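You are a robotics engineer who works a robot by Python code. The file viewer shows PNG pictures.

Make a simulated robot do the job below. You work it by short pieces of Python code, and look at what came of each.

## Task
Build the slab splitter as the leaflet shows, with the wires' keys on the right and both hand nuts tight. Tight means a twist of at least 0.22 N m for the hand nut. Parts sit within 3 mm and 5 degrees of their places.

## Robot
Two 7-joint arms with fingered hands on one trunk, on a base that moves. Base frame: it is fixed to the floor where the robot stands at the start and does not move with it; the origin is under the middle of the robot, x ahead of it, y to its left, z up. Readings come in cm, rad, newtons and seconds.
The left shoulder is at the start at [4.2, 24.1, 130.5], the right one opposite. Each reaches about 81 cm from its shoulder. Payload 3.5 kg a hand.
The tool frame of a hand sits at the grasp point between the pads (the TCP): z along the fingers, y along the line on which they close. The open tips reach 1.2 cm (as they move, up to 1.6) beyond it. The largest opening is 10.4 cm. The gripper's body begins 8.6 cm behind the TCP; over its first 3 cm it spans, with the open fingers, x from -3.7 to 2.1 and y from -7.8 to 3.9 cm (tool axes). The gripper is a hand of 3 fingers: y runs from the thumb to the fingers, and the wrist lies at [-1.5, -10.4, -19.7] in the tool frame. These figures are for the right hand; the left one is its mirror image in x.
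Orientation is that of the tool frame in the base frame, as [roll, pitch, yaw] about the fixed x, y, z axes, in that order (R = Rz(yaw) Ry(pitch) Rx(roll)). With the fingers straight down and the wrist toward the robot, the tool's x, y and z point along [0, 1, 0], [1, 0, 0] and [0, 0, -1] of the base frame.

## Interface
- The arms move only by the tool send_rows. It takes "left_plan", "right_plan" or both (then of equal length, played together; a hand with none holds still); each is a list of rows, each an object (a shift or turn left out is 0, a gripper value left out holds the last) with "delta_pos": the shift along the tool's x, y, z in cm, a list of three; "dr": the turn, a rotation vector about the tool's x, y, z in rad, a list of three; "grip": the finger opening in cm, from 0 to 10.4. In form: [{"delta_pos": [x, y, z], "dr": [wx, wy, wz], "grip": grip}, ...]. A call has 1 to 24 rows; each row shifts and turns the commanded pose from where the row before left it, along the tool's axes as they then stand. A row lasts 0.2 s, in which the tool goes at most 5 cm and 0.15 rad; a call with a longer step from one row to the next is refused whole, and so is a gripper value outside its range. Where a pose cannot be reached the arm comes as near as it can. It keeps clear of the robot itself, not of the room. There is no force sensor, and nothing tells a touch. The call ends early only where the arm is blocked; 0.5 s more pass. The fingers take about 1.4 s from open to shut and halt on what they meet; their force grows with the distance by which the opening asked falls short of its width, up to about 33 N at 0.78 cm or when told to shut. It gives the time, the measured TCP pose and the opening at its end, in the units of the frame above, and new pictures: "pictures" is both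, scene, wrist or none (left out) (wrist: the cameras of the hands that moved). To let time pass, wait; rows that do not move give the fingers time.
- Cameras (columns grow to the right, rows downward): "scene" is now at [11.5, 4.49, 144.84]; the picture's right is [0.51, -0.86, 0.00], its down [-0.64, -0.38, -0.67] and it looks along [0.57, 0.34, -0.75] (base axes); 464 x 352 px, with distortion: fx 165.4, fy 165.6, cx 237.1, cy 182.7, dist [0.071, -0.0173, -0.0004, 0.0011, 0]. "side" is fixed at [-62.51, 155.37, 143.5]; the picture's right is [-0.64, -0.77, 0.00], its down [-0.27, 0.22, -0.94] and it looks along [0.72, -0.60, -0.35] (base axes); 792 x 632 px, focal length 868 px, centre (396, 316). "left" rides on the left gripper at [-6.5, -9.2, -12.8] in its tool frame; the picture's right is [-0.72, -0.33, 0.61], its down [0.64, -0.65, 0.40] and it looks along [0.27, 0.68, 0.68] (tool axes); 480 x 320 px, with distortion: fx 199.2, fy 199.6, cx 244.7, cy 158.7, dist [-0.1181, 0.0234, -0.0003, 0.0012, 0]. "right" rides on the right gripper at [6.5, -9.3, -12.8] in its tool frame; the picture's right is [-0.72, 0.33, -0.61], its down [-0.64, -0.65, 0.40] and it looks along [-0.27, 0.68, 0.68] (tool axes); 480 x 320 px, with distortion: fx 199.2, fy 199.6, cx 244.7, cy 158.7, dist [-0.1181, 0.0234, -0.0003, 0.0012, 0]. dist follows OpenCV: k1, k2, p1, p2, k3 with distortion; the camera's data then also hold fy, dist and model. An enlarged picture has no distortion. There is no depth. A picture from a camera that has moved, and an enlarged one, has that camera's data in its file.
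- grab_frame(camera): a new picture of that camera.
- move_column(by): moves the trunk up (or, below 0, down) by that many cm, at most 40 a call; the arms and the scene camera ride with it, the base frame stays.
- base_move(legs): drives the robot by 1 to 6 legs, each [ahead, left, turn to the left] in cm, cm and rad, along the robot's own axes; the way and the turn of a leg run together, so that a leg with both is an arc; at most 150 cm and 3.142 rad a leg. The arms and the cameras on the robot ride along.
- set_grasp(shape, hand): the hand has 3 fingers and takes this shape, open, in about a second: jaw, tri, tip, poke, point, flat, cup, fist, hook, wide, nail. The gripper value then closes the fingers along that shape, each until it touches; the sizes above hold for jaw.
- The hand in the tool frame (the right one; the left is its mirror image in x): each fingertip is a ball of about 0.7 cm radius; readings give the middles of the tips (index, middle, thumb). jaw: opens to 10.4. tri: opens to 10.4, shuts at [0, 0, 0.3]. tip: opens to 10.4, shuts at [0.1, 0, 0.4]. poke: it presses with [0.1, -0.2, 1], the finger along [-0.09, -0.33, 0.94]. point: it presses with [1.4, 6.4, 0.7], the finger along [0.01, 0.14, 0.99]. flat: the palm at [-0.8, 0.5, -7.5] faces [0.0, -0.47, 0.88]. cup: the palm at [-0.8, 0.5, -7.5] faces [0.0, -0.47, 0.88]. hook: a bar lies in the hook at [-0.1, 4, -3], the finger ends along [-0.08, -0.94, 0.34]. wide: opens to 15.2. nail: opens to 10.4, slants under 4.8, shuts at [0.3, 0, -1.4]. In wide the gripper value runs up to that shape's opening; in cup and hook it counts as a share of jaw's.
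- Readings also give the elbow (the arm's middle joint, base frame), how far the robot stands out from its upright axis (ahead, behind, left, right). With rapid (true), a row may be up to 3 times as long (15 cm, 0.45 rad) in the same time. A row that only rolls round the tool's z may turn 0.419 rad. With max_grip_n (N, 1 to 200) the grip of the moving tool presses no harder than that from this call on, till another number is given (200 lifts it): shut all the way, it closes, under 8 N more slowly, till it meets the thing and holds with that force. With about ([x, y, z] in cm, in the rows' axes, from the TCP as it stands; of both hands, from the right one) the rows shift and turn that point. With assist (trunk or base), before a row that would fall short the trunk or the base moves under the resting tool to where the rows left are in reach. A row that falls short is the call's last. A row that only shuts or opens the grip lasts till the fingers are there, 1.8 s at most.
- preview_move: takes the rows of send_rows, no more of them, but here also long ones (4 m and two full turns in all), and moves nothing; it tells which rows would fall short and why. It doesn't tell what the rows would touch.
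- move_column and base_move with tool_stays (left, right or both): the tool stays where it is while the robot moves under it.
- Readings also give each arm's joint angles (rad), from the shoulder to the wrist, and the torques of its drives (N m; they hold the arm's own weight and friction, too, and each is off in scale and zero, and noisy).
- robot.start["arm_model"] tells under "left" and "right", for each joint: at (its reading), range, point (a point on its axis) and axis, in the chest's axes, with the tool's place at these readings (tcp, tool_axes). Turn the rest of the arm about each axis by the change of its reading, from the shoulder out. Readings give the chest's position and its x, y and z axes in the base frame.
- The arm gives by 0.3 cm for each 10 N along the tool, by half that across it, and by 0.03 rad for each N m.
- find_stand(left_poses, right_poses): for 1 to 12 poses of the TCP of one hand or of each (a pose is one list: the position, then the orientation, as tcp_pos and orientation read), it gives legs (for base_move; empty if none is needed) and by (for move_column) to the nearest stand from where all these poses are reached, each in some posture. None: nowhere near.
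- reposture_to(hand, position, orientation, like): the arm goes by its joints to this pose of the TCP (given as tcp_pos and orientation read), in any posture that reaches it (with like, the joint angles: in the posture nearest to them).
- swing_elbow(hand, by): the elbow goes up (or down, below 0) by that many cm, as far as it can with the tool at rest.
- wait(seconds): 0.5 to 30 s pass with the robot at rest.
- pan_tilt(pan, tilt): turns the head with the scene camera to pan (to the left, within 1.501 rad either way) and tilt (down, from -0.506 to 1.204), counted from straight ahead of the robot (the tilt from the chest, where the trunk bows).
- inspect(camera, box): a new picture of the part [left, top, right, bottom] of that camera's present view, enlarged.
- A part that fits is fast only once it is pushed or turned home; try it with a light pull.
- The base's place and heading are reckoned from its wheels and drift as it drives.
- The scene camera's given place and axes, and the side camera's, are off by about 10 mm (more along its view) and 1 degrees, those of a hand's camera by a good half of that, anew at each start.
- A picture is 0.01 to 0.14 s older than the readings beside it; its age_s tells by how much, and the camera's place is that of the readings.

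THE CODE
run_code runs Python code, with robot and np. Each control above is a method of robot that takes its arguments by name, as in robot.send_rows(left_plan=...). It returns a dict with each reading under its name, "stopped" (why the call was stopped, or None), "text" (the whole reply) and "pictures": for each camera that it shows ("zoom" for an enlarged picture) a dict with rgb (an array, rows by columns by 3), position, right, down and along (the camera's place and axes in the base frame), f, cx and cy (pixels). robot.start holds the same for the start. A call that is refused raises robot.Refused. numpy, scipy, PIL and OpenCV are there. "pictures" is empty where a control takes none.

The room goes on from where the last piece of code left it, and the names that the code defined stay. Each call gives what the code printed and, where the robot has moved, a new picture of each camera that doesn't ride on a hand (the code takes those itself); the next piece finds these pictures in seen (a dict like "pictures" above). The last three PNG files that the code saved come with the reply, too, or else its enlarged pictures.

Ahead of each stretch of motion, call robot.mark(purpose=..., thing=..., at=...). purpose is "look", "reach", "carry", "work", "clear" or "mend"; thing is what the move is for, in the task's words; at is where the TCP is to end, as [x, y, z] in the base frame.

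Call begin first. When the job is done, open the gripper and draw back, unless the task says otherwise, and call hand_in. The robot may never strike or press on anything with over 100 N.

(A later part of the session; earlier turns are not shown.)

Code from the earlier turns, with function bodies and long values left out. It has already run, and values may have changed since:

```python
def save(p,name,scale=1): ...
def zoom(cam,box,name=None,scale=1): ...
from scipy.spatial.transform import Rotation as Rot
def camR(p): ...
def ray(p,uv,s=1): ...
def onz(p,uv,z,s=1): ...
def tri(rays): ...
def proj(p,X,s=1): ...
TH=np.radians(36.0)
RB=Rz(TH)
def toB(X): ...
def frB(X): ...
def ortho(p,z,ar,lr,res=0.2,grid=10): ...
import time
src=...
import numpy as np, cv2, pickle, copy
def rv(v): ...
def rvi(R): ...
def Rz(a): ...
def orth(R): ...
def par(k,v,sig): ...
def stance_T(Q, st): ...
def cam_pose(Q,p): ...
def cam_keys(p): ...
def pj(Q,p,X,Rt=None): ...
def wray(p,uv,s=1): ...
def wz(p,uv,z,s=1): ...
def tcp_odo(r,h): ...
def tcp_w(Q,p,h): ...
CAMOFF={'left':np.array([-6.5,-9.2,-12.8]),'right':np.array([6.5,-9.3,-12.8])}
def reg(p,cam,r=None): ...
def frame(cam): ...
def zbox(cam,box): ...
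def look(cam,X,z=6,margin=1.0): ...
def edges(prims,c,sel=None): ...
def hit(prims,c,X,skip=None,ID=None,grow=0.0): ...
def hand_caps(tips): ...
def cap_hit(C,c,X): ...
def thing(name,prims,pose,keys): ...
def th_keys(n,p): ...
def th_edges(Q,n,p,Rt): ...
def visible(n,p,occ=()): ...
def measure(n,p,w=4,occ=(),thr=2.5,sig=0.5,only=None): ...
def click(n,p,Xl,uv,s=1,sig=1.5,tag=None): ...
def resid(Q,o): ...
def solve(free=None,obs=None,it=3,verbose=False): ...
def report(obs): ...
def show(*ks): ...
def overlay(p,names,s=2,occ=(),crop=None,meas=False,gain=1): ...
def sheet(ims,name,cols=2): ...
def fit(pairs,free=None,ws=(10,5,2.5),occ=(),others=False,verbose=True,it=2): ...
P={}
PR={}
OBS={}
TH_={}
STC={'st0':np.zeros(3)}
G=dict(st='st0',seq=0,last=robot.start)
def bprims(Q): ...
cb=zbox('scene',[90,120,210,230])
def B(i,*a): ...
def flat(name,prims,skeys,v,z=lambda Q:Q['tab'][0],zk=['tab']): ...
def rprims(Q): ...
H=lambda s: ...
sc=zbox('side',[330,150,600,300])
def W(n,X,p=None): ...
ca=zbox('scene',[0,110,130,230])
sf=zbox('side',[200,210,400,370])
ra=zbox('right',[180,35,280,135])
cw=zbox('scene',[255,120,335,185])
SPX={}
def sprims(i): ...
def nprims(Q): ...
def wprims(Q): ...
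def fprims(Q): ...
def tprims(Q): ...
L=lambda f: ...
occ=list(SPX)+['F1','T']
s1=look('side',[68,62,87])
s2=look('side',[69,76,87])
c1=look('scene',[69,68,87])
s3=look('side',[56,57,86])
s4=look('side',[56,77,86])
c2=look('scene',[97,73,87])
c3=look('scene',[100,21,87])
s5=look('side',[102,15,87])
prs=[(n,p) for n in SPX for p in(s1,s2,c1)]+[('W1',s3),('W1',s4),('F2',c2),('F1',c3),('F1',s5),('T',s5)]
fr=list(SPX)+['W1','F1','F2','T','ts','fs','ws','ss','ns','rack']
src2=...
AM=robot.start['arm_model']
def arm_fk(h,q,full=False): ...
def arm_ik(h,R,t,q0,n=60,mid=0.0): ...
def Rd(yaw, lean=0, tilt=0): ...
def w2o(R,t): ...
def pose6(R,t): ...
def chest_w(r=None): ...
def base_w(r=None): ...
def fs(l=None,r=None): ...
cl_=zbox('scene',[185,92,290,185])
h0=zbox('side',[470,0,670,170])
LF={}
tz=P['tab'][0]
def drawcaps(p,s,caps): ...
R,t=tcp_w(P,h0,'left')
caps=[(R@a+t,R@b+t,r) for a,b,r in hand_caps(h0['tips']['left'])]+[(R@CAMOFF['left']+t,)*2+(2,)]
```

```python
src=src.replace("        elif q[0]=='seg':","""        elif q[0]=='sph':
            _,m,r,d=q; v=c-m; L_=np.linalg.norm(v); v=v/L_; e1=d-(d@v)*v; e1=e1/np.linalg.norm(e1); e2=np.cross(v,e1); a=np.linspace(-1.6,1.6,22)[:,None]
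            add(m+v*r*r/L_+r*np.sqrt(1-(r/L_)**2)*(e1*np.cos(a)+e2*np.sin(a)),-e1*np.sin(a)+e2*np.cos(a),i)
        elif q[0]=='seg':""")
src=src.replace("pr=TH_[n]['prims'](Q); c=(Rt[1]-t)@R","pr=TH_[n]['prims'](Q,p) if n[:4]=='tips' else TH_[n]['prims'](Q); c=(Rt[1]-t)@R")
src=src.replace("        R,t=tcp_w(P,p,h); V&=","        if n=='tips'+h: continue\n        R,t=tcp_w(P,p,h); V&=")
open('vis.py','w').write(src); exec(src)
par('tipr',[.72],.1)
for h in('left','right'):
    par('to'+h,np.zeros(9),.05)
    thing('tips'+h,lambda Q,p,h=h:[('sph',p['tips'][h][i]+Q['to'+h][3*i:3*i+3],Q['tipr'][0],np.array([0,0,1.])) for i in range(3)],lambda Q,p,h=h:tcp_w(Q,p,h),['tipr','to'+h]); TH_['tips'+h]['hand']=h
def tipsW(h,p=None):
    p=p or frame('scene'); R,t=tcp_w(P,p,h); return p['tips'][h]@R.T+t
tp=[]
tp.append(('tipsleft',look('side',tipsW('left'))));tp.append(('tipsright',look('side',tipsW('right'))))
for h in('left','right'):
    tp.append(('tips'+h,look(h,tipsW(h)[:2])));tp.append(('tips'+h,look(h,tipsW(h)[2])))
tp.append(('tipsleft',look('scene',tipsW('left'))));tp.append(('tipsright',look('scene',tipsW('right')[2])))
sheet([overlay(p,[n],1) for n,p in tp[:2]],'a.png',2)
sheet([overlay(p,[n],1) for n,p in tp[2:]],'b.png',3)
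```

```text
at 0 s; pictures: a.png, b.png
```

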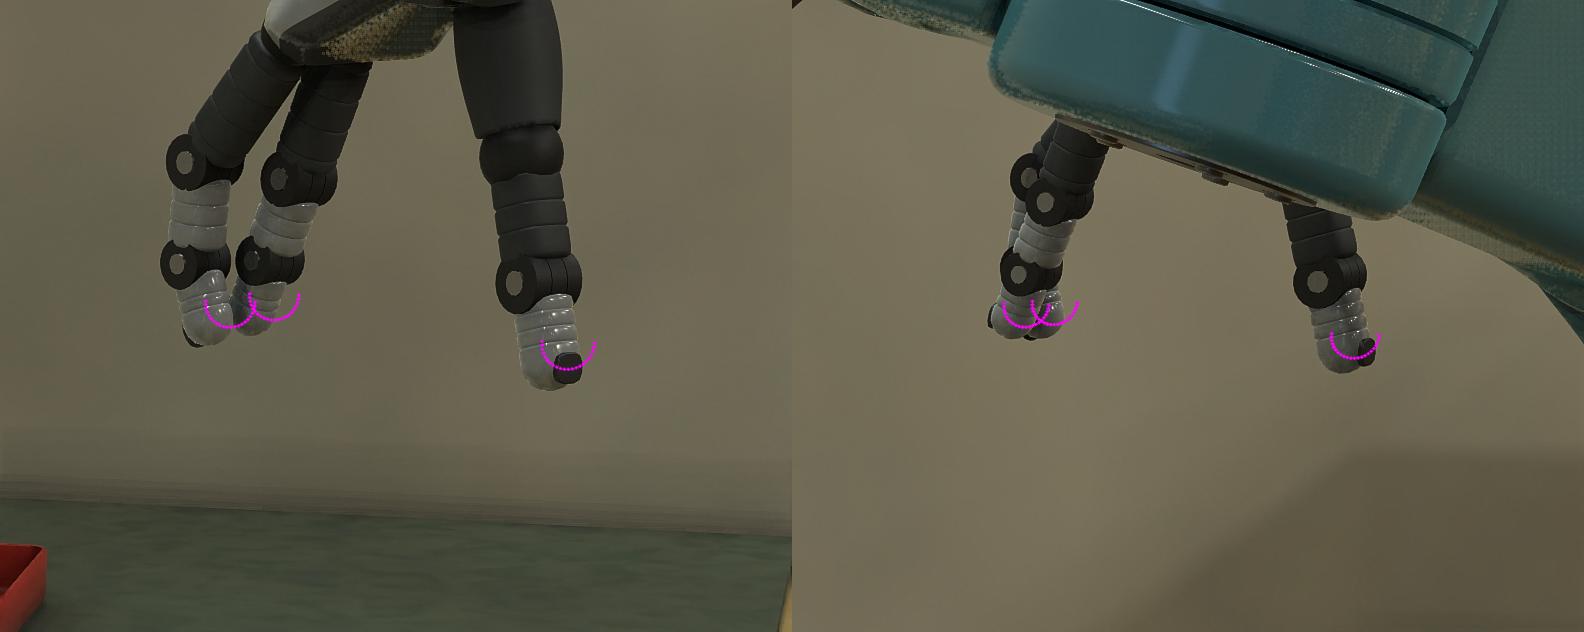

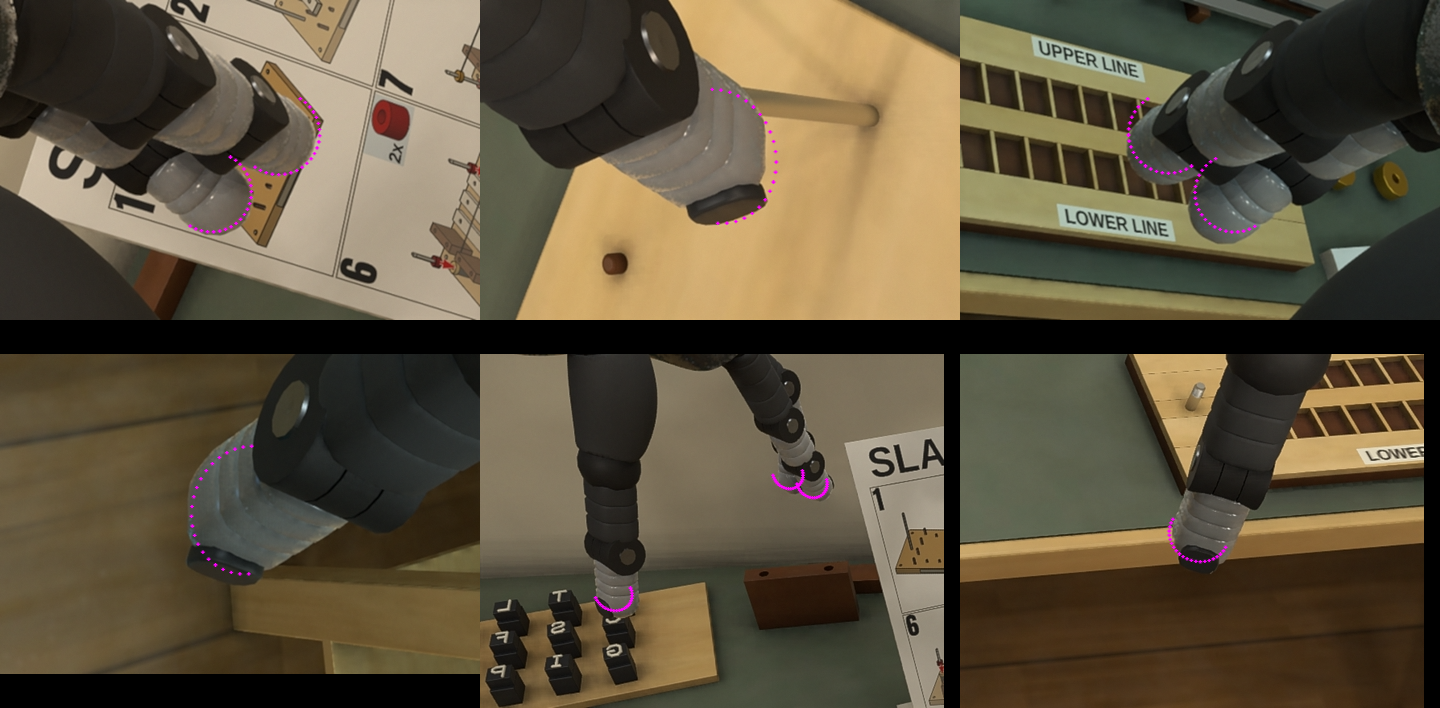

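```python
par('tipr',[.70,.70,.78],.08)
for h in('left','right'):
    TH_['tips'+h]['prims']=lambda Q,p,h=h:[('sph',p['tips'][h][i]+Q['to'+h][3*i:3*i+3],Q['tipr'][i],np.array([0,0,1.])) for i in range(3)]
offs=[{0:(-20,18),1:(-20,18),2:(-19,17)},{0:(-13,11),1:(-13,11),2:(-13,13)},{0:(-3,2),1:(-1,0)},{2:(-9,2)},{0:(-3,10),1:(-4,10)},{2:(-3,8)},{0:(1,2),1:(1,2),2:(1,5)},{2:(2,6)}]
cks=[]
for (n,p),of in zip(tp,offs):
    h=n[4:]; uv=pj(P,p,tipsW(h,p))
    for i,o in of.items(): cks.append((n,p,p['tips'][h][i].copy(),uv[i]+o))
for n,p,X,uv in cks: click(n,p,X,uv,1,3)
for n,p in prs: OBS.pop((n,p['id']),None) if n[0] in 'NKBWR' and p is not c1 and n!='W1' and p is not s2 else None
t0=time.time(); solve(it=2)
fit([tp[i] for i in(0,1,2,4,6)],ws=(4,2.5),others=True,it=1); print(time.time()-t0)
show('side','scene','left','right','tab','board','bs','bp','rs','R1','R2','R3','tipr','toleft','toright')
sheet([overlay(p,[n],1)[150:470,140:620] if p['cam']=='side' else overlay(p,[n],1) for n,p in [tp[i] for i in (0,1,2,4,5,6)]],'b.png',3)
```

```text
tipsleft side 41 62 med 0.60 in 0.71
   tipsright side 42 58 med 0.48 in 0.67
   tipsleft left 43 43 med 0.69 in 0.70
   tipsright right 45 37 med 0.85 in 0.62
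   tipsleft scene 47 60 med 0.93 in 0.52
23.61681079864502
side [ 0.444 -0.345  1.57   0.012  0.003 -0.002  0.001] +- [0.227 0.075 0.304 0.    0.001 0.001 0.001]
scene [-0.314  0.204 -0.837 -0.006  0.007 -0.002 -0.   ] +- [0.081 0.056 0.102 0.001 0.002 0.002 0.001]
left [-0.025 -0.342  0.012 -0.006  0.004 -0.006 -0.002] +- [0.036 0.036 0.062 0.002 0.002 0.002 0.002]
right [-0.06  -0.403 -0.573 -0.009 -0.005 -0.004  0.   ] +- [0.047 0.049 0.072 0.002 0.002 0.002 0.002]
tab [85.946] +- [0.067]
board [61.064 30.757 -0.002] +- [0.057 0.063 0.001]
bs [11.945 14.945  2.142 10.007 13.502 11.495 14.729  0.394  8.     1.028  0.386  2.528] +- [0.02  0.026 0.011 0.086 0.152 0.02  0.025 0.002 0.013 0.006 0.002 0.008]
bp [ 4.    -0.702 -5.407  8.299  3.201  9.203  0.   ] +- [0.014 0.012 0.014 0.017 0.007 0.016 0.   ]
rs [10.986  1.392  1.139  0.436] +- [0.019 0.005 0.01  0.007]
R1 [57.948 -0.769 -1.297] +- [0.038 0.046 0.002]
R2 [ 51.257 -83.837  -1.428] +- [0.124 0.166 0.002]
R3 [ 70.881 -95.741  -0.003] +- [0.155 0.19  0.004]
tipr [0.691 0.704 0.816] +- [0.009 0.008 0.014]
toleft [-0.02   0.047  0.013 -0.009  0.008  0.022  0.024 -0.051 -0.004] +- [0.022 0.026 0.025 0.023 0.025 0.025 0.03  0.027 0.029]
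toright [-0.02  -0.006  0.035  0.006  0.003  0.006  0.014  0.028 -0.021] +- [0.025 0.028 0.026 0.027 0.031 0.029 0.046 0.037 0.028]
at 0 s; pictures: b.png
```

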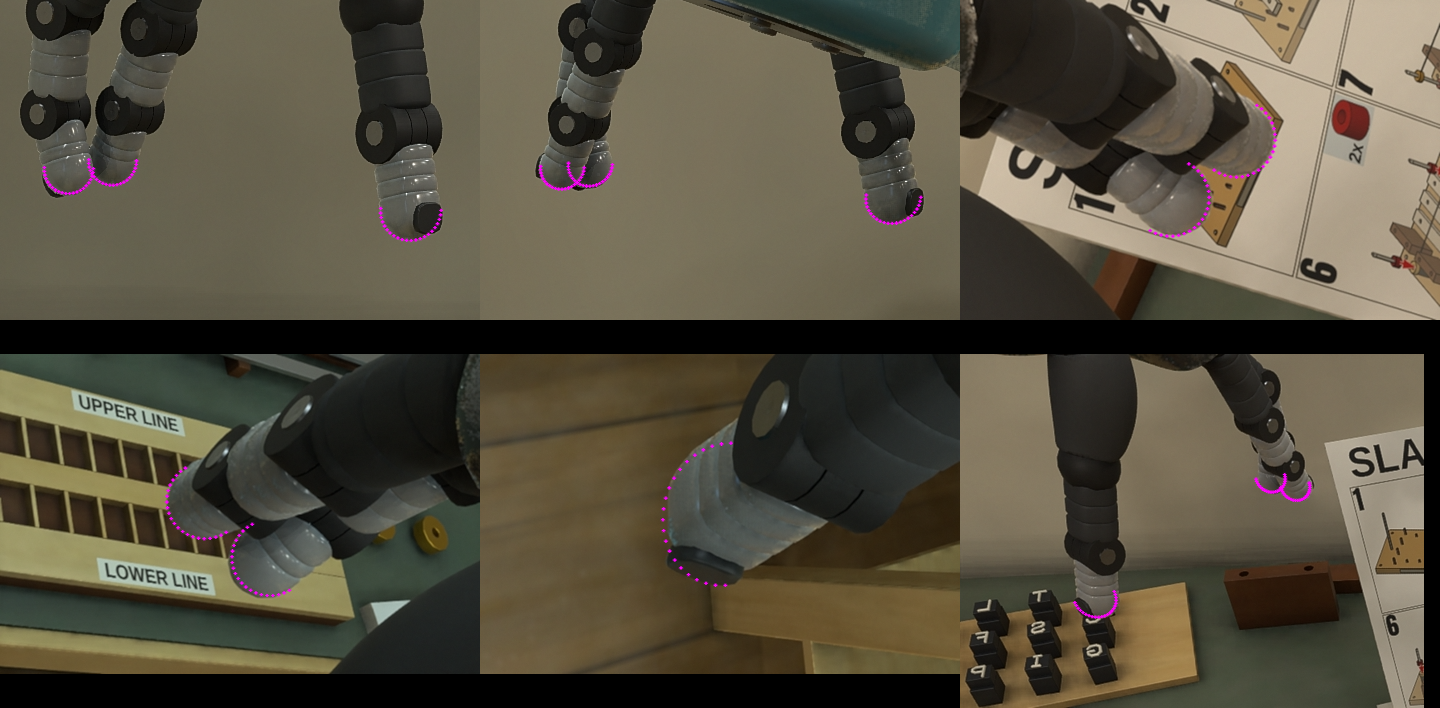

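```python
for k,idx,v in (('bs',5,11.5),('bs',8,8.0),('bp',0,4.0),('bp',1,-.7),('bp',2,-5.4),('bp',3,8.3),('bp',4,3.2),('bp',5,9.2),('rs',0,11.0)):
    P[k][idx]=v; PR[k][0][idx]=v; PR[k][1][idx]=0
for k in ('tab','board','R1','R2','R3'): PR[k][0][:]=P[k]
for k in [k for k in OBS if len(k)==3 and k[0] in('board','R1','R2','R3','T','F1')]: del OBS[k]
solve(it=2)
fit(prs,fr,ws=(4,2),occ=occ,verbose=False)
click('W2',ra,L(lambda Q:[11.5,0,1]),(362,459),2);click('W2',cw,L(lambda Q:[11.5,0,1]),(456,466),2);click('W2',cw,L(lambda Q:[-11.5,0,1]),(322,192),2);click('W2',sf,L(lambda Q:[-11.5,0,1]),(1016,219),1.5)
solve(['W2']); tz=P['tab'][0]
X=wz(ra,(395,138),tz+1,2); P['W3'][:2]=X[:2]+[0,11.5]; PR['W3'][0][:]=P['W3']
show('tab','board','bs','rs','R1','R2','R3','W2','W3',*fr)
for k,a,b in [('TL',(236,301),(46,77)),('TR',(221,143),(384,21)),('BL',(583,891),(112,338))]: LF[k],e=tri([wray(sc,a,1.5),wray(cl_,b)])
LF['BR']=wz(cl_,(405,257),tz+.3); LF['PL']=wz(sc,(143,902),tz,1.5);LF['PR']=wz(sc,(145,632),tz+.3,1.5);LF['G1']=wz(sc,(166,838),tz+.3,1.5);LF['G2']=wz(sc,(165,677),tz+.3,1.5)
print(LF)
OB=dict(panel=[wz(sf,(568,559),tz,1.5),wz(sf,(616,562),tz,1.5),wz(sf,(891,311),tz,1.5)],wall=[wz(sf,(0,805),tz,1.5),wz(sf,(550,375),tz,1.5)],
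 soap=[wz(ca,(377,473),tz,2.5),wz(ca,(214,483),tz,2.5),tri([wray(ca,(184,287),2.5),wray(frame('side'),(251,405))])[0],tri([wray(ca,(429,61),2.5),wray(frame('side'),(56,383))])[0],tri([wray(ca,(280,372),2.5),wray(frame('side'),(267,457))])[0]],
 letters=[wz(ca,(665,408),tz,2.5),wz(cb,(708,258),tz,2.5),wz(cb,(690,130),tz+.6,2.5)],div=[tri([wray(ra,(539,108),2),wray(sc,(81,385),1.5)])[0],tri([wray(ra,(591,384),2),wray(sc,(520,409),1.5)])[0],wz(ra,(461,213),tz+.6,2)],
 grey=[wz(sc,(782,392),tz+1.8,1.5),wz(sc,(656,383),tz+1.8,1.5)])
for k,v in OB.items(): print(k,np.array(v).round(1).tolist())
o,dd=wray(sf,(611,354),1.5); print('panel top',o+dd*(OB['panel'][1][1]-o[1])/dd[1])
```

```text
tab [85.945] +- [0.033]
board [61.06  30.773 -0.001] +- [0.055 0.044 0.001]
bs [11.945 14.95   2.146 10.1   13.7   11.5   14.73   0.394  8.     1.029  0.386  2.528] +- [0.006 0.01  0.011 0.5   0.5   0.    0.009 0.002 0.    0.006 0.002 0.006]
rs [11.     1.392  1.14   0.437] +- [0.    0.004 0.01  0.007]
R1 [57.945 -0.765 -1.297] +- [0.031 0.044 0.002]
R2 [ 51.253 -83.875  -1.428] +- [0.116 0.082 0.002]
R3 [ 70.888 -95.791  -0.004] +- [0.133 0.103 0.004]
W2 [ 85.008 -39.02    3.145] +- [0.086 0.103 0.008]
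W3 [105.144 -33.197   1.571] +- None
K1 [70.154 58.451  0.   ] +- [0.006 0.01  0.   ]
K2 [65.357 61.535  0.   ] +- [0.004 0.009 0.   ]
B1 [64.29 56.1   0.  ] +- [0.005 0.01  0.   ]
B2 [68.832 79.766  0.   ] +- [0.005 0.008 0.   ]
Wh1 [66.495 67.022  0.   ] +- [0.004 0.008 0.   ]
Wh2 [71.798 76.186  0.   ] +- [0.005 0.008 0.   ]
Rd1 [72.484 70.704  0.   ] +- [0.004 0.008 0.   ]
Rd2 [65.565 79.966  0.   ] +- [0.005 0.008 0.   ]
N1 [71.139 65.871 -0.065] +- [0.005 0.009 0.009]
N2 [68.195 71.896 -0.112] +- [0.004 0.009 0.01 ]
W1 [55.687 66.357  1.569] +- [0.003 0.018 0.   ]
F1 [98.68  20.735 -1.499] +- [0.009 0.016 0.002]
F2 [97.015 72.549 -0.03 ] +- [0.029 0.019 0.006]
T [104.144  11.401  -1.572] +- [0.016 0.039 0.001]
ts [13.505  1.478  1.561  0.474] +- [0.028 0.009 0.015 0.013]
fs [4.793 0.992 5.452 0.435] +- [0.016 0.007 0.008 0.011]
ws [1.29  0.986 0.437 0.057] +- [0.004 0.012 0.007 0.004]
ss [1.094 0.447 3.187 2.592 1.994 1.389] +- [0.002 0.003 0.006 0.006 0.006 0.005]
ns [1.779 1.996 0.803 0.427 0.881] +- [0.004 0.006 0.009 0.004 0.009]
rack [0.753] +- [0.004]
{'TL': array([ 80.403,  10.028, 112.357]), 'TR': array([ 91.786, -30.221, 112.263]), 'BL': array([65.776,  6.042, 86.343]), 'BR': array([ 77.173, -34.33 ,  86.245]), 'PL': array([84.409, 10.842, 85.945]), 'PR': array([ 95.685, -28.768,  86.245]), 'G1': array([85.498,  3.273, 86.245]), 'G2': array([ 92.386, -21.01 ,  86.245])}
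panel [[100.5, 4.1, 85.9], [98.8, 4.0, 85.9], [98.5, -27.7, 85.9]]
wall [[109.1, 29.8, 85.9], [108.6, -16.1, 85.9]]
soap [[76.9, 78.0, 85.9], [77.0, 87.9, 85.9], [77.9, 78.2, 100.4], [102.9, 78.4, 100.5], [76.9, 77.5, 94.0]]
letters [[81.7, 62.3, 85.9], [89.8, 28.0, 85.9], [105.1, 31.8, 86.5]]
div [[106.6, -53.3, 93.8], [79.9, -52.8, 93.9], [101.2, -50.2, 86.5]]
grey [[69.1, -89.5, 87.7], [77.7, -90.1, 87.7]]
panel top [98.685  3.961 93.356]
at 0 s; pictures: none, as the robot has not moved
```

```python
src3=r'''
from scipy.spatial import cKDTree
from scipy.ndimage import gaussian_filter1d
def quad(a,b,c,st=.5):
    a,b,c=map(lambda v:np.array(v,float),(a,b,c)); u=np.linspace(0,1,int(np.linalg.norm(b-a)/st)+2);v=np.linspace(0,1,int(np.linalg.norm(c-a)/st)+2)
    return (a+u[:,None,None]*(b-a)+v[None,:,None]*(c-a)).reshape(-1,3)
def boxpts(x0,x1,y0,y1,z0,z1,st=.5):
    return np.vstack([quad((x0,y0,z1),(x1,y0,z1),(x0,y1,z1),st)]+[quad((x0,y,z0),(x1,y,z0),(x0,y,z1),st) for y in(y0,y1)]+[quad((x,y0,z0),(x,y1,z0),(x,y0,z1),st) for x in(x0,x1)]+[quad((x0,y0,z0),(x1,y0,z0),(x0,y1,z0),st)])
def cylpts(x,y,z0,z1,r,st=.3):
    a=np.linspace(0,2*np.pi,max(8,int(6.3*r/st)),endpoint=False); o=[np.c_[x+r*np.cos(a),y+r*np.sin(a),0*a+z] for z in np.linspace(z0,z1,int((z1-z0)/st)+2)]
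    return np.vstack(o+[np.c_[x+q*np.cos(a),y+q*np.sin(a),0*a+z1] for q in np.arange(0,r,st)])
def primpts(prims,st=.3):
    o=[]
    for q in prims:
        if q[0]=='box': o.append(boxpts(*q[1:7],st))
        elif q[0] in('cyl','prism'): o.append(cylpts(*q[1:6],st))
        elif q[0]=='rod': o.append(np.linspace(q[1],q[2],60))
    return np.vstack(o)
def tript(a,b,c):
    a,b,c=map(np.array,(a,b,c)); return np.vstack([np.linspace(a+(c-a)*s,b+(c-b)*s,40) for s in np.linspace(0,1,50)])
def fixed_obst():
    z=P['tab'][0]; u=(LF['TR']-LF['TL']);u/=np.linalg.norm(u); O={}
    g=[quad(LF['BL'],LF['BR'],LF['TL']),quad(LF['BL'],LF['BR'],LF['PL']+[0,0,.3])]
    for k in('G1','G2'):
        s=(LF[k]-LF['BL'])@u; f=LF['BL']+u*s; g.append(tript(f,LF[k],f+(LF['TL']-LF['BL'])*.85))
    O['leaflet']=np.vstack(g); O['panel']=boxpts(98.6,100.5,-27.9,4.1,z,z+7.5)
    O['soap']=np.vstack([boxpts(76.9,104,77.6,88,z,z+8.1),boxpts(77.9,103,78.2,86,z+8,z+14.6)])
    a,b,c=np.array([81.7,62.3,0]),np.array([89.8,28,0]),np.array([105.1,31.8,0]); e=(b-a)/np.linalg.norm(b-a)
    O['letters']=np.vstack([quad(b+[0,0,z+.7],a+[0,0,z+.7],c+[0,0,z+.7]),quad(b-7*e+[0,0,z+3.2],a+[0,0,z+3.2],c-7*e+[0,0,z+3.2])])
    O['div']=np.vstack([boxpts(79.9,106.7,-75,-52.8,z,z+8),boxpts(84,101.5,-53,-50,z,z+3)])
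    O['grey']=boxpts(68.5,78.2,-89.8,-56.5,z,z+1.9); O['stamp']=boxpts(50,63.5,-71,-34,z,z+2.4); O['stamp2']=np.vstack([cylpts(56.8,y,z,z+5.2,.5) for y in(-37.3,-67.8)])
    O['type']=boxpts(66,80,-53,-49,z,z+3); O['brassnuts']=np.vstack([cylpts(58.5,y,z,z+1.3,1.6) for y in(-76,-82.5)]); O['tray']=boxpts(84,100,-120,-80,z,z+3)
    O['rack']=boxpts(62.5,74.6,54.3,81.7,z,z+.7)
    return {k:cKDTree(v) for k,v in O.items()}
PARTS=['R1','R2','R3','F1','F2','K1','K2','Rd1','Rd2','Wh1','Wh2','B1','B2','W1','W2','W3','T','N1','N2']
def obst(skip=()):
    O=dict(FIXO)
    for n in ['board']+PARTS:
        if n in skip or 'hand' in TH_[n]: continue
        R,t=TH_[n]['pose'](P,None); O[n]=cKDTree(primpts(TH_[n]['prims'](P))@R.T+t)
    return {k:v for k,v in O.items() if k not in skip}
def tips_at(h,g):
    s=1 if h=='right' else -1; z=.4+.45*np.sin(np.pi*min(g/10.4,1))*0
    return np.array([[.6*s,g/2+.7,z],[-1.1*s,g/2+.7,z],[0,-g/2-.8,z-.1]])
def hand_sph(h,g):
    s=1 if h=='right' else -1; S=[];N=[]; C=hand_caps(tips_at(h,g))[:-1]; nm=['index']*3+['middle']*3+['thumb']*3+['palm']
    C=[(a,b,r if i%3 else .75) if i<9 else (a,b,2.8) for i,(a,b,r) in enumerate(C)]
    w=np.array([-1.5*s,-10.4,-19.7]); ax=np.array([0,.6,.8]); cm=np.array([6.9*s,-10.2,-13.7])
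    C+=[(w+ax*7.5,w+ax*2,3.9),(w,w,5.2),(cm,cm,2.3),(w+ax*7+[3*s,0,0],cm,1.0)]; nm+=['flange','wrist','camera','boom']
    for (a,b,r),k in zip(C,nm):
        for u in np.linspace(0,1,4): S.append([*(a+(b-a)*u),r]);N.append(k)
    return np.array(S),N
def clear(h,path,held=None,skip=(),q0=None,chest=None,verbose=True,top=5,O=None):
    O=O or obst(skip); Rc,tc=chest or chest_w(); q=np.array(q0 if q0 is not None else G['last'][h+'_joint angles']); best={}; worst=0; lo,hi=np.array(AM[h]['range']).T; mg=(9,0)
    for i,(R,t,g) in enumerate(path):
        S,N=hand_sph(h,g); X=S[:,:3]@R.T+t; r=S[:,3]; N=list(N)
        q,e=arm_ik(h,Rc.T@R,Rc.T@(t-tc),q,20,.05); q,e=arm_ik(h,Rc.T@R,Rc.T@(t-tc),q); worst=max(worst,e); p=arm_fk(h,q,True)[2]@Rc.T+tc
        m=np.minimum(q-lo,hi-q); mg=min(mg,(round(float(m.min()),2),int(m.argmin())+1))
        X=np.vstack([X,np.linspace(p[5],p[3],7)[1:],np.linspace(p[3],p[1],6)[1:]]); r=np.r_[r,[4.6]*4,5.5,6,[6]*5]; N+=['forearm']*6+['upper']*5
        if held is not None: Y=held@R.T+t; X=np.vstack([X,Y]); r=np.r_[r,np.zeros(len(Y))]; N+=['HELD']*len(Y)
        D={k:T.query(X,distance_upper_bound=14)[0]-r for k,T in O.items()}; D['wall']=108.6-X[:,0]-r; D['table']=np.where(X[:,0]>44,X[:,2]-P['tab'][0]-r,99)
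        isH=np.array([n=='HELD' for n in N]); isF=np.array([n in('index','middle','thumb') for n in N])
        for k,d in D.items():
            for cls,mk in(('H',isH),('F',isF),('B',~isH&~isF)):
                if mk.any():
                    j=np.where(mk)[0][d[mk].argmin()]
                    if d[j]<best.get((k,cls),(9,))[0]: best[(k,cls)]=(round(float(d[j]),1),N[j],i)
    if verbose: print(h,'rows',len(path),'ik err %.2f'%worst,'limit',mg,'q',q.round(2),'elbow',p[3].round(0),'|',[(k[0],)+v for k,v in sorted(best.items(),key=lambda kv:kv[1][0])[:top]])
    return q
def meas(h,r=None):
    R,t=tcp_odo(r or G['last'],h); Rs,ts=stance_T(P,G['st']); return Rs@R,Rs@t+ts
def cmd(h):
    Rs,ts=stance_T(P,G['st']); R,t=CMD[h]; return Rs@R,Rs@t+ts
def mkpath(h,wps,v=4.2,w=.135,blend=3.0,start=None,n=None,vend=1.0,vstart=1.5):
    # wps: (R,t,grip[,speed]) ; corners rounded ; returns rows' poses
    R0,t0,g0=start or (*cmd(h),GRIP[h]); K=[(R0,t0,g0,v)]
    for x in wps: K.append((K[-1][0] if x[0] is None else x[0],K[-1][1] if x[1] is None else np.array(x[1],float),K[-1][2] if len(x)<3 or x[2] is None else x[2],x[3] if len(x)>3 else v))
    T=[];Q=[];Gp=[];V=[]
    for a,b in zip(K[:-1],K[1:]):
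        r=cv2.Rodrigues(a[0].T@b[0])[0].ravel(); L=max(np.linalg.norm(b[1]-a[1]),np.linalg.norm(r)*v/w,.1); m=max(2,int(L/.1))
        for s in np.arange(m)/m: T.append(a[1]+(b[1]-a[1])*s);Q.append(a[0]@rv(r*s));Gp.append(a[2]+(b[2]-a[2])*s);V.append(b[3])
    T.append(K[-1][1]);Q.append(K[-1][0]);Gp.append(K[-1][2]);V.append(K[-1][3]); T=np.array(T);Q=np.array(Q).reshape(-1,9);Gp=np.array(Gp);V=np.array(V,float); N=len(T)
    if blend and len(K)>2:
        k=np.minimum(int(blend*10),np.minimum(np.arange(N),np.arange(N)[::-1])//2); i=np.arange(N)
        def sm(A): c=np.vstack([np.zeros((1,A.shape[1])),np.cumsum(A,0)]); return (c[i+k+1]-c[i-k])/(2*k+1)[:,None]
        T=sm(T);Q=sm(Q)
    Q=np.array([orth(q.reshape(3,3)) for q in Q]); dp=np.linalg.norm(np.diff(T,axis=0),axis=1); da=np.array([np.linalg.norm(cv2.Rodrigues(a.T@b)[0]) for a,b in zip(Q[:-1],Q[1:])])
    ds=np.maximum(np.maximum(dp,da*v/w),1e-4); s=np.r_[0,np.cumsum(ds)]; vv=V.copy(); vv[0]=min(vv[0],vstart*.6); vv[-1]=min(vv[-1],vend*.6); acc=1.5
    for j in range(1,N): vv[j]=min(vv[j],np.sqrt(vv[j-1]**2+2*acc*ds[j-1]))
    for j in range(N-2,-1,-1): vv[j]=min(vv[j],np.sqrt(vv[j+1]**2+2*acc*ds[j]))
    tt=np.r_[0,np.cumsum(ds/(.5*(vv[1:]+vv[:-1])))]; n=max(n or 1,int(np.ceil(tt[-1]))); out=[]
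    for x in np.linspace(0,tt[-1],n+1)[1:]:
        f=np.interp(x,tt,np.arange(N)); j=min(int(f),N-2); u=f-j; out.append((orth(Q[j]*(1-u)+Q[j+1]*u),T[j]*(1-u)+T[j+1]*u,float(Gp[j]*(1-u)+Gp[j+1]*u)))
    return out
def torows(h,path):
    R,t=cmd(h); g=GRIP[h]; rows=[]
    for R2,t2,g2 in path:
        r={'delta_pos':[float(x) for x in R.T@(t2-t)],'dr':[float(x) for x in cv2.Rodrigues(R.T@R2)[0].ravel()]}
        if abs(g2-g)>1e-6: r['grip']=float(np.clip(g2,0,10.4))
        rows.append(r); R,t,g=R2,t2,g2
    return rows
def upd(r): G['last']=r; G['seq']+=1; LOG.append({k:v for k,v in r.items() if k!='pictures'})
def status(h):
    R,t=meas(h); Rc,tc=cmd(h); r=G['last']
    print(' ',h,'t=%.1f'%r['time_s'],'at',t.round(2),'off',(t-tc).round(2),cv2.Rodrigues(R@Rc.T)[0].ravel().round(4),'open',r[h+'_opening'],'q',np.round(r[h+'_joint angles'],2))
def resync(h): CMD[h]=tcp_odo(G['last'],h)
def preview(**paths):
    n=max(map(len,paths.values()))
    if n>24: paths={h:[p[i] for i in np.unique(np.linspace(0,len(p)-1,24).round().astype(int))] for h,p in paths.items()}
    r=robot.preview_move(**{h+'_plan':torows(h,p) for h,p in paths.items()}); print('preview:',r['text'][:600].replace('\n',' ; ')); return r
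def go(opts={},quiet=False,**paths):
    n=max(map(len,paths.values())); paths={h:p+[p[-1]]*(n-len(p)) for h,p in paths.items()}; k=int(np.ceil(n/24)); cuts=np.linspace(0,n,k+1).round().astype(int)
    for a,b in zip(cuts[:-1],cuts[1:]):
        r=robot.send_rows(**{h+'_plan':torows(h,p[a:b]) for h,p in paths.items()},**opts); upd(r)
        for h,p in paths.items(): CMD[h]=w2o(*p[b-1][:2]); GRIP[h]=p[b-1][2]
        if r['stopped']:
            print('STOPPED',r['stopped']); [status(h) for h in paths]; [resync(h) for h in paths]; return False
        ex=[l for l in r['text'].split('\n') if l.split(':')[0] not in r]
        if ex: print('  said:',ex)
    if not quiet: [status(h) for h in paths]
    return True
def grip(h,g,n=None,quiet=False):
    r=robot.send_rows(**{h+'_plan':[{'grip':float(g)}]},**({'max_grip_n':n} if n else {})); upd(r); GRIP[h]=g
    if not quiet: print('  grip',h,r[h+'_opening'],r[h+'_fingertips'],r['stopped'])
def mark(purpose,thing,t): robot.mark(purpose=purpose,thing=thing,at=[round(x,1) for x in pose6(np.eye(3),t)[:3]])
def newstance(r,sig=(1,1,.02)):
    old=G['st']; Rs,ts=stance_T(P,old); st='st%d'%len(STC); x,y,_=r['robot x, y, heading']; c=toB(np.array([x,y,0.])); STC[st]=c
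    par(st,[*(Rs@c+ts-c)[:2],P[old][2]],sig); G['st']=st
def leg_to(b0,b1):
    th=b1[2]-b0[2]; d=Rz(b0[2])[:2,:2].T@(np.array(b1[:2])-b0[:2])
    if abs(th)>1e-4: d=np.linalg.solve(np.array([[np.sin(th),-(1-np.cos(th))],[1-np.cos(th),np.sin(th)]])/th,d)
    return [float(d[0]),float(d[1]),float(th)]
def drive(*goals,**kw):
    b=base_w(); legs=[]
    for g in goals: g=np.array([g[0],g[1],np.radians(g[2])]); legs.append(leg_to(b,g)); b=g
    r=robot.base_move(legs=legs,**kw); newstance(r); upd(r); [resync(h) for h in('left','right')]; print('base',base_w().round(3),r['stopped'],[l for l in r['text'].split('\n') if l.split(':')[0] not in r]); return r
def column(by,**kw):
    r=robot.move_column(by=by,**kw); upd(r); [resync(h) for h in('left','right')]; Rc,tc=chest_w(); print('chest',tc.round(1),'pitch %.3f'%np.arcsin(-Rc[2,0]),r['trunk travel left (down, up)'],r['stopped']); return r
def head(p,t): r=robot.pan_tilt(pan=p,tilt=t); upd(r); return r
'''
open('mot.py','w').write(src3); exec(src3)
FIXO=fixed_obst(); LOG=[]; CMD={};GRIP={'left':10.4,'right':10.4}
for h in GRIP: resync(h)
def pose(n,p=None): return TH_[n]['pose'](P,p or frame('scene'))
# rehearsal for the first stand
def chest_at(b,x=2.3,z=130.6,pitch=.0615): return Rz(np.radians(b[2]))@rv([0,pitch,0]), np.array([b[0],b[1],z])+Rz(np.radians(b[2]))@[x,0,0]
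ch=chest_at((18,8,0)); Rc,tc=chest_w()
def ride(h,ch): R,t=meas(h); Rc,tc=chest_w(); return ch[0]@Rc.T@R,ch[0]@Rc.T@(t-tc)+ch[1],GRIP[h]
y1=np.degrees(P['R1'][2])+90; X1=np.array([*P['R1'][:2],tz])
pa=mkpath('left',[(Rd(y1),X1+[0,6,22],6),(Rd(y1),X1+[0,0,8],4.4),(None,X1+[0,0,1.2])],start=ride('left',ch)); q=clear('left',pa,chest=ch,skip=['R1'])
Xp=W('board',[0,-5.4,0]); held=(primpts(rprims(P),1)@Rz(P['R1'][2]).T-[0,0,1.2])@Rd(y1)
pb=mkpath('left',[(None,X1+[0,0,20]),(Rd(-90),Xp+[0,0,19]),(None,Xp+[0,0,1.2])],start=(*pa[-1][:2],2.8)); q=clear('left',pb,held,chest=ch,skip=['R1'],q0=q)
pr_=mkpath('right',[(Rd(50),[46,-30,112])],start=ride('right',ch)); clear('right',pr_,chest=ch)
```

```text
left rows 19 ik err 0.00 limit (0.03, 4) q [ 1.08 -0.15 -1.8   1.37  0.44 -1.59  1.98] elbow [ 47.  25. 114.] | [('table', 0.0, 'index', 18), ('leaflet', 4.8, 'middle', 18), ('table', 6.9, 'palm', 18), ('board', 7.0, 'middle', 9), ('leaflet', 8.7, 'palm', 18)]
left rows 24 ik err 0.00 limit (0.14, 6) q [ 0.96  0.8  -1.3   1.53  1.7  -0.96 -1.09] elbow [ 41.  52. 117.] | [('board', 0.1, 'HELD', 23), ('board', 0.1, 'index', 23), ('board', 1.4, 'palm', 21), ('table', 1.6, 'HELD', 0), ('table', 1.7, 'index', 0)]
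right rows 12 ik err 11.44 limit (0.02, 4) q [ 1.64  1.97 -1.53  2.29  1.97 -1.07 -0.64] elbow [ 13. -45. 131.] | []
at 0 s; pictures: none, as the robot has not moved
```

```python
mark('reach','first runner',X1+[0,0,8])
r=drive((18,8,0)); print(r['text'])
r=head(0.0,0.88)
```

```text
base [17.865  7.984  0.001] None []
time_s: 2.7
left_tcp_pos: [15.38, 73.43, 120.39]
left_orientation: [3.14, 0.001, 2.203]
left_opening: 10.39
left_shape: jaw
left_fingertips: [[-0.59, 5.82, 0.34], [1.13, 5.95, 0.4], [0.02, -5.85, 0.21]]
left_joint angles: [0.819, 1.866, -0.546, 2.183, 1.578, -1.054, 0.515]
left_joint torques: [3.44, 6.63, 4.88, -1.55, -0.26, 0.58, 0.02]
left_elbow: [-20.47, 60.47, 137.4]
right_tcp_pos: [36.58, 39.15, 122.9]
right_orientation: [-3.142, 0.001, 2.202]
right_opening: 10.36
right_shape: jaw
right_fingertips: [[0.66, 5.85, 0.28], [-1.08, 5.93, 0.34], [-0.01, -5.93, 0.2]]
right_joint angles: [2.133, 0.171, -1.529, 2.091, 1.456, -1.655, 1.913]
right_joint torques: [12.03, 1.37, 4.41, -4.64, -0.82, -0.09, -0.07]
right_elbow: [49.97, 13.7, 145.19]
trunk travel left (down, up): [-40.0, 35.4]
robot x, y, heading: [9.76, 16.96, 0.629]
stands out: [45.3, 24.0, 60.3, 32.5]
chest position: [11.87, 18.15, 130.66]
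chest axes: [[0.8065, 0.588, -0.0614], [-0.5891, 0.808, 0.0003], [0.0498, 0.0359, 0.9981]]
head pan, tilt: [0.531, 0.841]
at 4 s; pictures: scene, side
```

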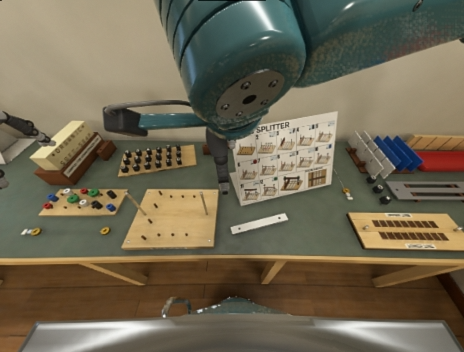

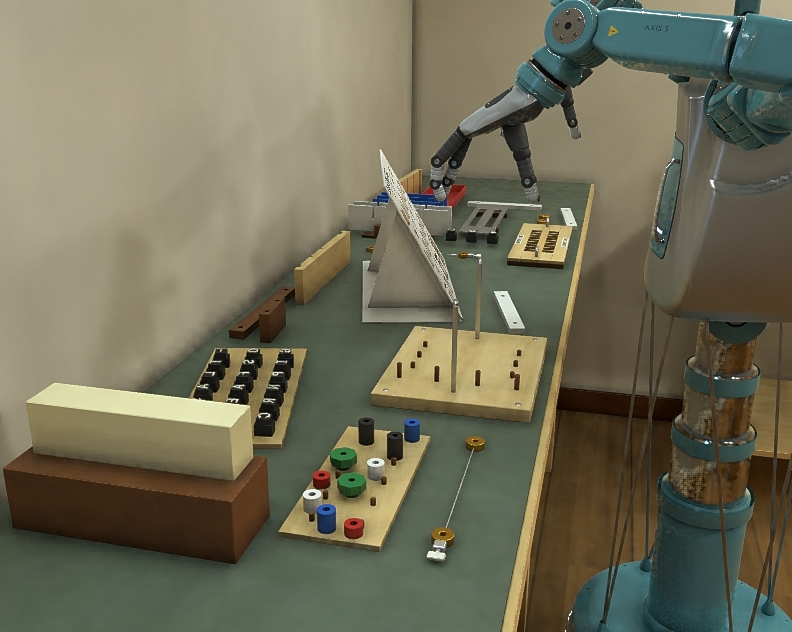

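```python
def shotkeys(): return [G['st']]+['n%s%d'%(c,G['seq']) for c in('scene','left','right')]
n1=[('board',look('scene',W('board',[0,6,3]),5)),('board',look('scene',W('board',[0,-6,3]),5)),('R1',look('scene',W('R1',[0,0,0]))),('W1',look('scene',W('W1',[0,0,0]),4)),('F2',look('scene',W('F2',[0,0,0]),6))]
fit(n1[:3],[G['st']],ws=(16,8,4),verbose=False); show(G['st'])
fit(n1[:4],shotkeys(),ws=(4,2.5)); solve(it=1); show(G['st'],'scene','side','tab','board','R1')
X1=W('R1',[0,0,0]); y1=np.degrees(P['R1'][2])+90; tz=P['tab'][0]
pa=mkpath('left',[(Rd(y1*.5),[60,22,114],7),(Rd(y1),X1+[0,3,14],5),(Rd(y1),X1+[0,0,5],4.6)]); clear('left',pa,skip=['R1'])
pr_=mkpath('right',[(Rd(30),[62,-10,121],8),(Rd(65),[58,-28,110],5)]); clear('right',pr_)
n=max(len(pa),len(pr_)); print(n)
preview(left=pa,right=pr_)
sheet([overlay(p,[n],1) for n,p in n1[:4]],'a.png',2)
```

```text
st1 [0.233 0.033 0.   ] +- [0.007 0.017 0.   ]
   board scene 50 474 med 0.23 in 0.94
   board scene 51 467 med 0.23 in 0.96
   R1 scene 52 151 med 0.18 in 0.91
   W1 scene 53 192 med 0.48 in 0.81
st1 [ 0.219 -0.021  0.   ] +- [0.077 0.074 0.002]
scene [-0.32   0.193 -0.88  -0.006  0.006 -0.002 -0.   ] +- [0.072 0.051 0.085 0.001 0.001 0.002 0.001]
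side [ 0.465 -0.363  1.661  0.012  0.003 -0.002 -0.   ] +- [0.224 0.042 0.117 0.    0.001 0.001 0.001]
tab [85.933] +- [0.032]
board [61.057 30.783 -0.001] +- [0.055 0.044 0.001]
R1 [57.943 -0.766 -1.297] +- [0.031 0.043 0.002]
left rows 17 ik err 0.00 limit (0.1, 4) q [ 1.2  -0.14 -1.83  1.49  0.57 -1.65  2.04] elbow [ 49.  25. 118.] | [('table', 3.9, 'index', 16), ('board', 5.7, 'middle', 9), ('leaflet', 6.6, 'middle', 16)]
right rows 13 ik err 0.00 limit (0.26, 4) q [ 1.42  1.48 -1.37  1.87  2.02 -1.11 -0.86] elbow [ 28. -46. 130.] | []
17
Traceback (most recent call last):
  File "code25", line 10, in <module>
    preview(left=pa,right=pr_)
    ~~~~~~~^^^^^^^^^^^^^^^^^^^
Refused: give rows for one hand, or as many for the one as for the other
at 4 s; pictures: 095_zoom.png, 096_zoom.png, 097_zoom.png
```

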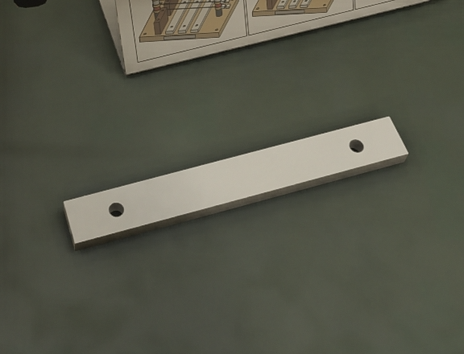

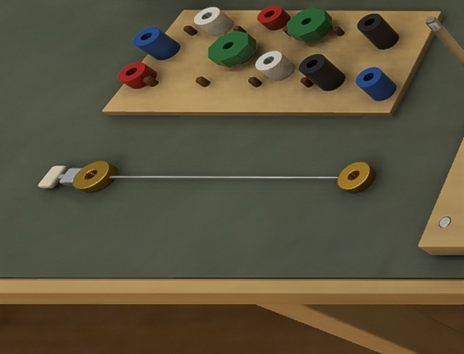

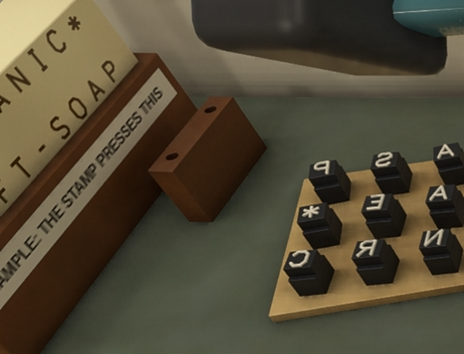

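```python
src3=src3.replace("    if n>24: paths={h:[p[i]","    paths={h:p+[p[-1]]*(n-len(p)) for h,p in paths.items()}\n    if n>24: paths={h:[p[i]"); exec(src3); open('mot.py','w').write(src3)
r=preview(left=pa+[(Rd(y1),X1+[0,0,1.2],4.6)],right=pr_); print(r.keys())
```

```text
preview: every row is in reach ; left fingertips at the last pose, as now bent (base frame): [[51.3, 37.5, 86.8], [50.0, 38.6, 86.7], [43.6, 28.7, 86.9]] ; right fingertips at the last pose, as now bent (base frame): [[61.5, 16.9, 109.7], [63.2, 17.3, 109.6], [64.3, 5.5, 109.8]]
dict_keys(['stopped', 'text', 'every row is in reach', 'left fingertips at the last pose, as now bent (base frame)', 'right fingertips at the last pose, as now bent (base frame)', 'pictures'])
at 4 s; pictures: scene, side
```

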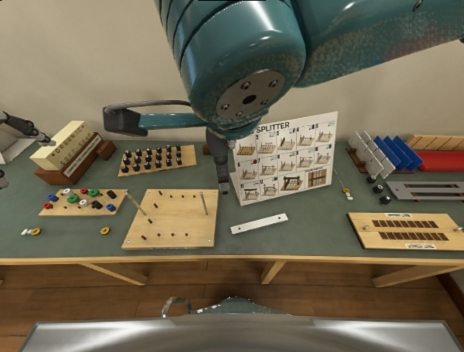

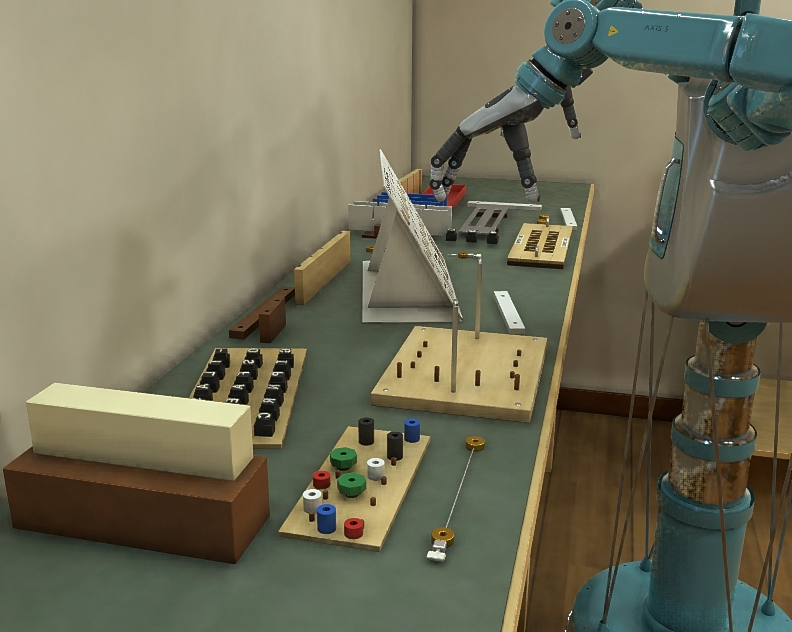

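```python
mark('reach','first runner',X1+[0,0,5])
pr_=mkpath('right',[(Rd(30),[62,-10,121],8),(Rd(65),[58,-28,110],5)],n=len(pa)-2)
go(left=pa,right=pr_)
r=G['last']; print(r['left_fingertips'],r['left_elbow'],r['chest position'])
n2=[('R1',look('left',W('R1',[-8,0,1]),4)),('R1',look('left',W('R1',[8,0,1]),4)),('tipsleft',look('side',tipsW('left'))),('tipsleft',look('left',tipsW('left')[:2]))]
f1=frame('left');f2=frame('right')
sheet([overlay(f1,['R1','board'],1),overlay(f2,['R1','board'],1)]+[overlay(p,[n],1)[:320,:480] if p['cam']!='side' else overlay(p,[n],1)[100:420,150:630] for n,p in n2],'a.png',3)
```

```text
left t=7.9 at [57.98 -1.05 90.91] off [ 0.04 -0.28 -0.02] [ 0.002 -0.003 -0.003] open 4.77 q [ 1.02 -0.12 -1.64  1.48  0.35 -1.73  1.86]
  right t=7.9 at [ 57.99 -28.04 110.03] off [-0.01 -0.04  0.03] [-0.001 -0.002 -0.001] open 4.98 q [ 1.62  1.48 -1.58  1.87  2.04 -1.09 -0.87]
[[-0.64, 3.0, 0.43], [1.1, 3.01, 0.38], [-0.05, -3.21, 0.29]] [22.64, 47.81, 113.27] [11.77, 18.32, 130.71]
at 8 s; pictures: scene, side, a.png
```

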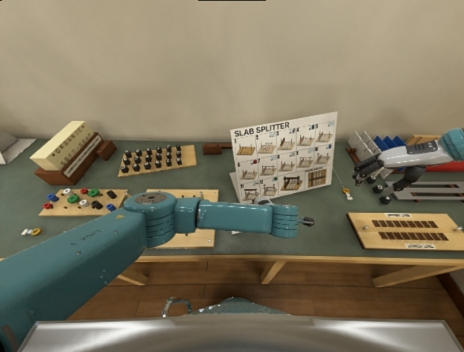

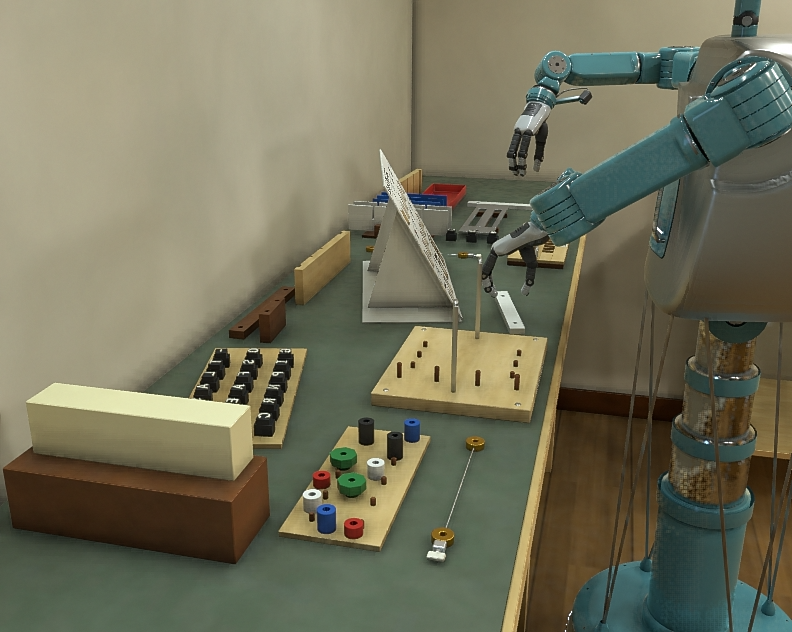

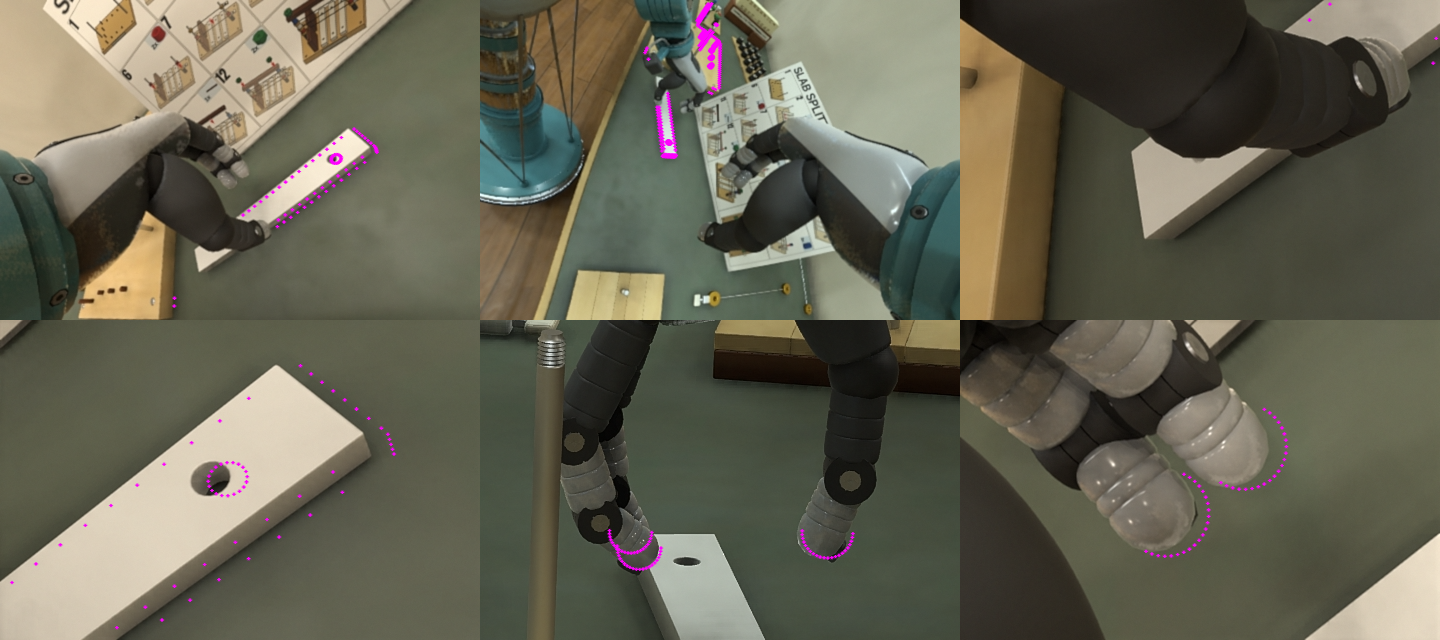

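```python
for p in [tp[2][1],tp[3][1],n2[0][1],n2[1][1],n2[3][1],f1]:
    R,t=p['tcp']['left']; print(p['id'],R.T@(p['t0']-t),rvi(R.T@p['R0']),p['f'],p['cx'],p['cy'],p['age_s'])
r=robot.grab_frame(camera='left'); print(r.keys(),r['text'])
print(open('now.json').read()[:1500])
```

```text
43 [ -6.48   -9.464 -12.855] [-0.675 -0.836 -2.344] 1180.0 344.5 176.5 0.023
44 [ -6.48   -9.464 -12.855] [-0.675 -0.836 -2.344] 1040.2 64.7 -431.9 0.023
57 [ -6.278  -9.249 -12.94 ] [-0.675 -0.832 -2.347] 707.3 355.2 -181.6 0.02
58 [ -6.278  -9.249 -12.94 ] [-0.675 -0.832 -2.347] 728.4 -114.8 158.1 0.02
61 [ -6.278  -9.249 -12.94 ] [-0.675 -0.832 -2.347] 1181.4 280.7 55.1 0.02
56 [ -6.278  -9.249 -12.94 ] [-0.675 -0.832 -2.347] 199.2 244.7 158.7 0.02
dict_keys(['stopped', 'text', 'taken', 'pictures']) taken
{"scene": "pics/109_scene", "side": "pics/109_side"}
at 8 s; pictures: none, as the robot has not moved
```

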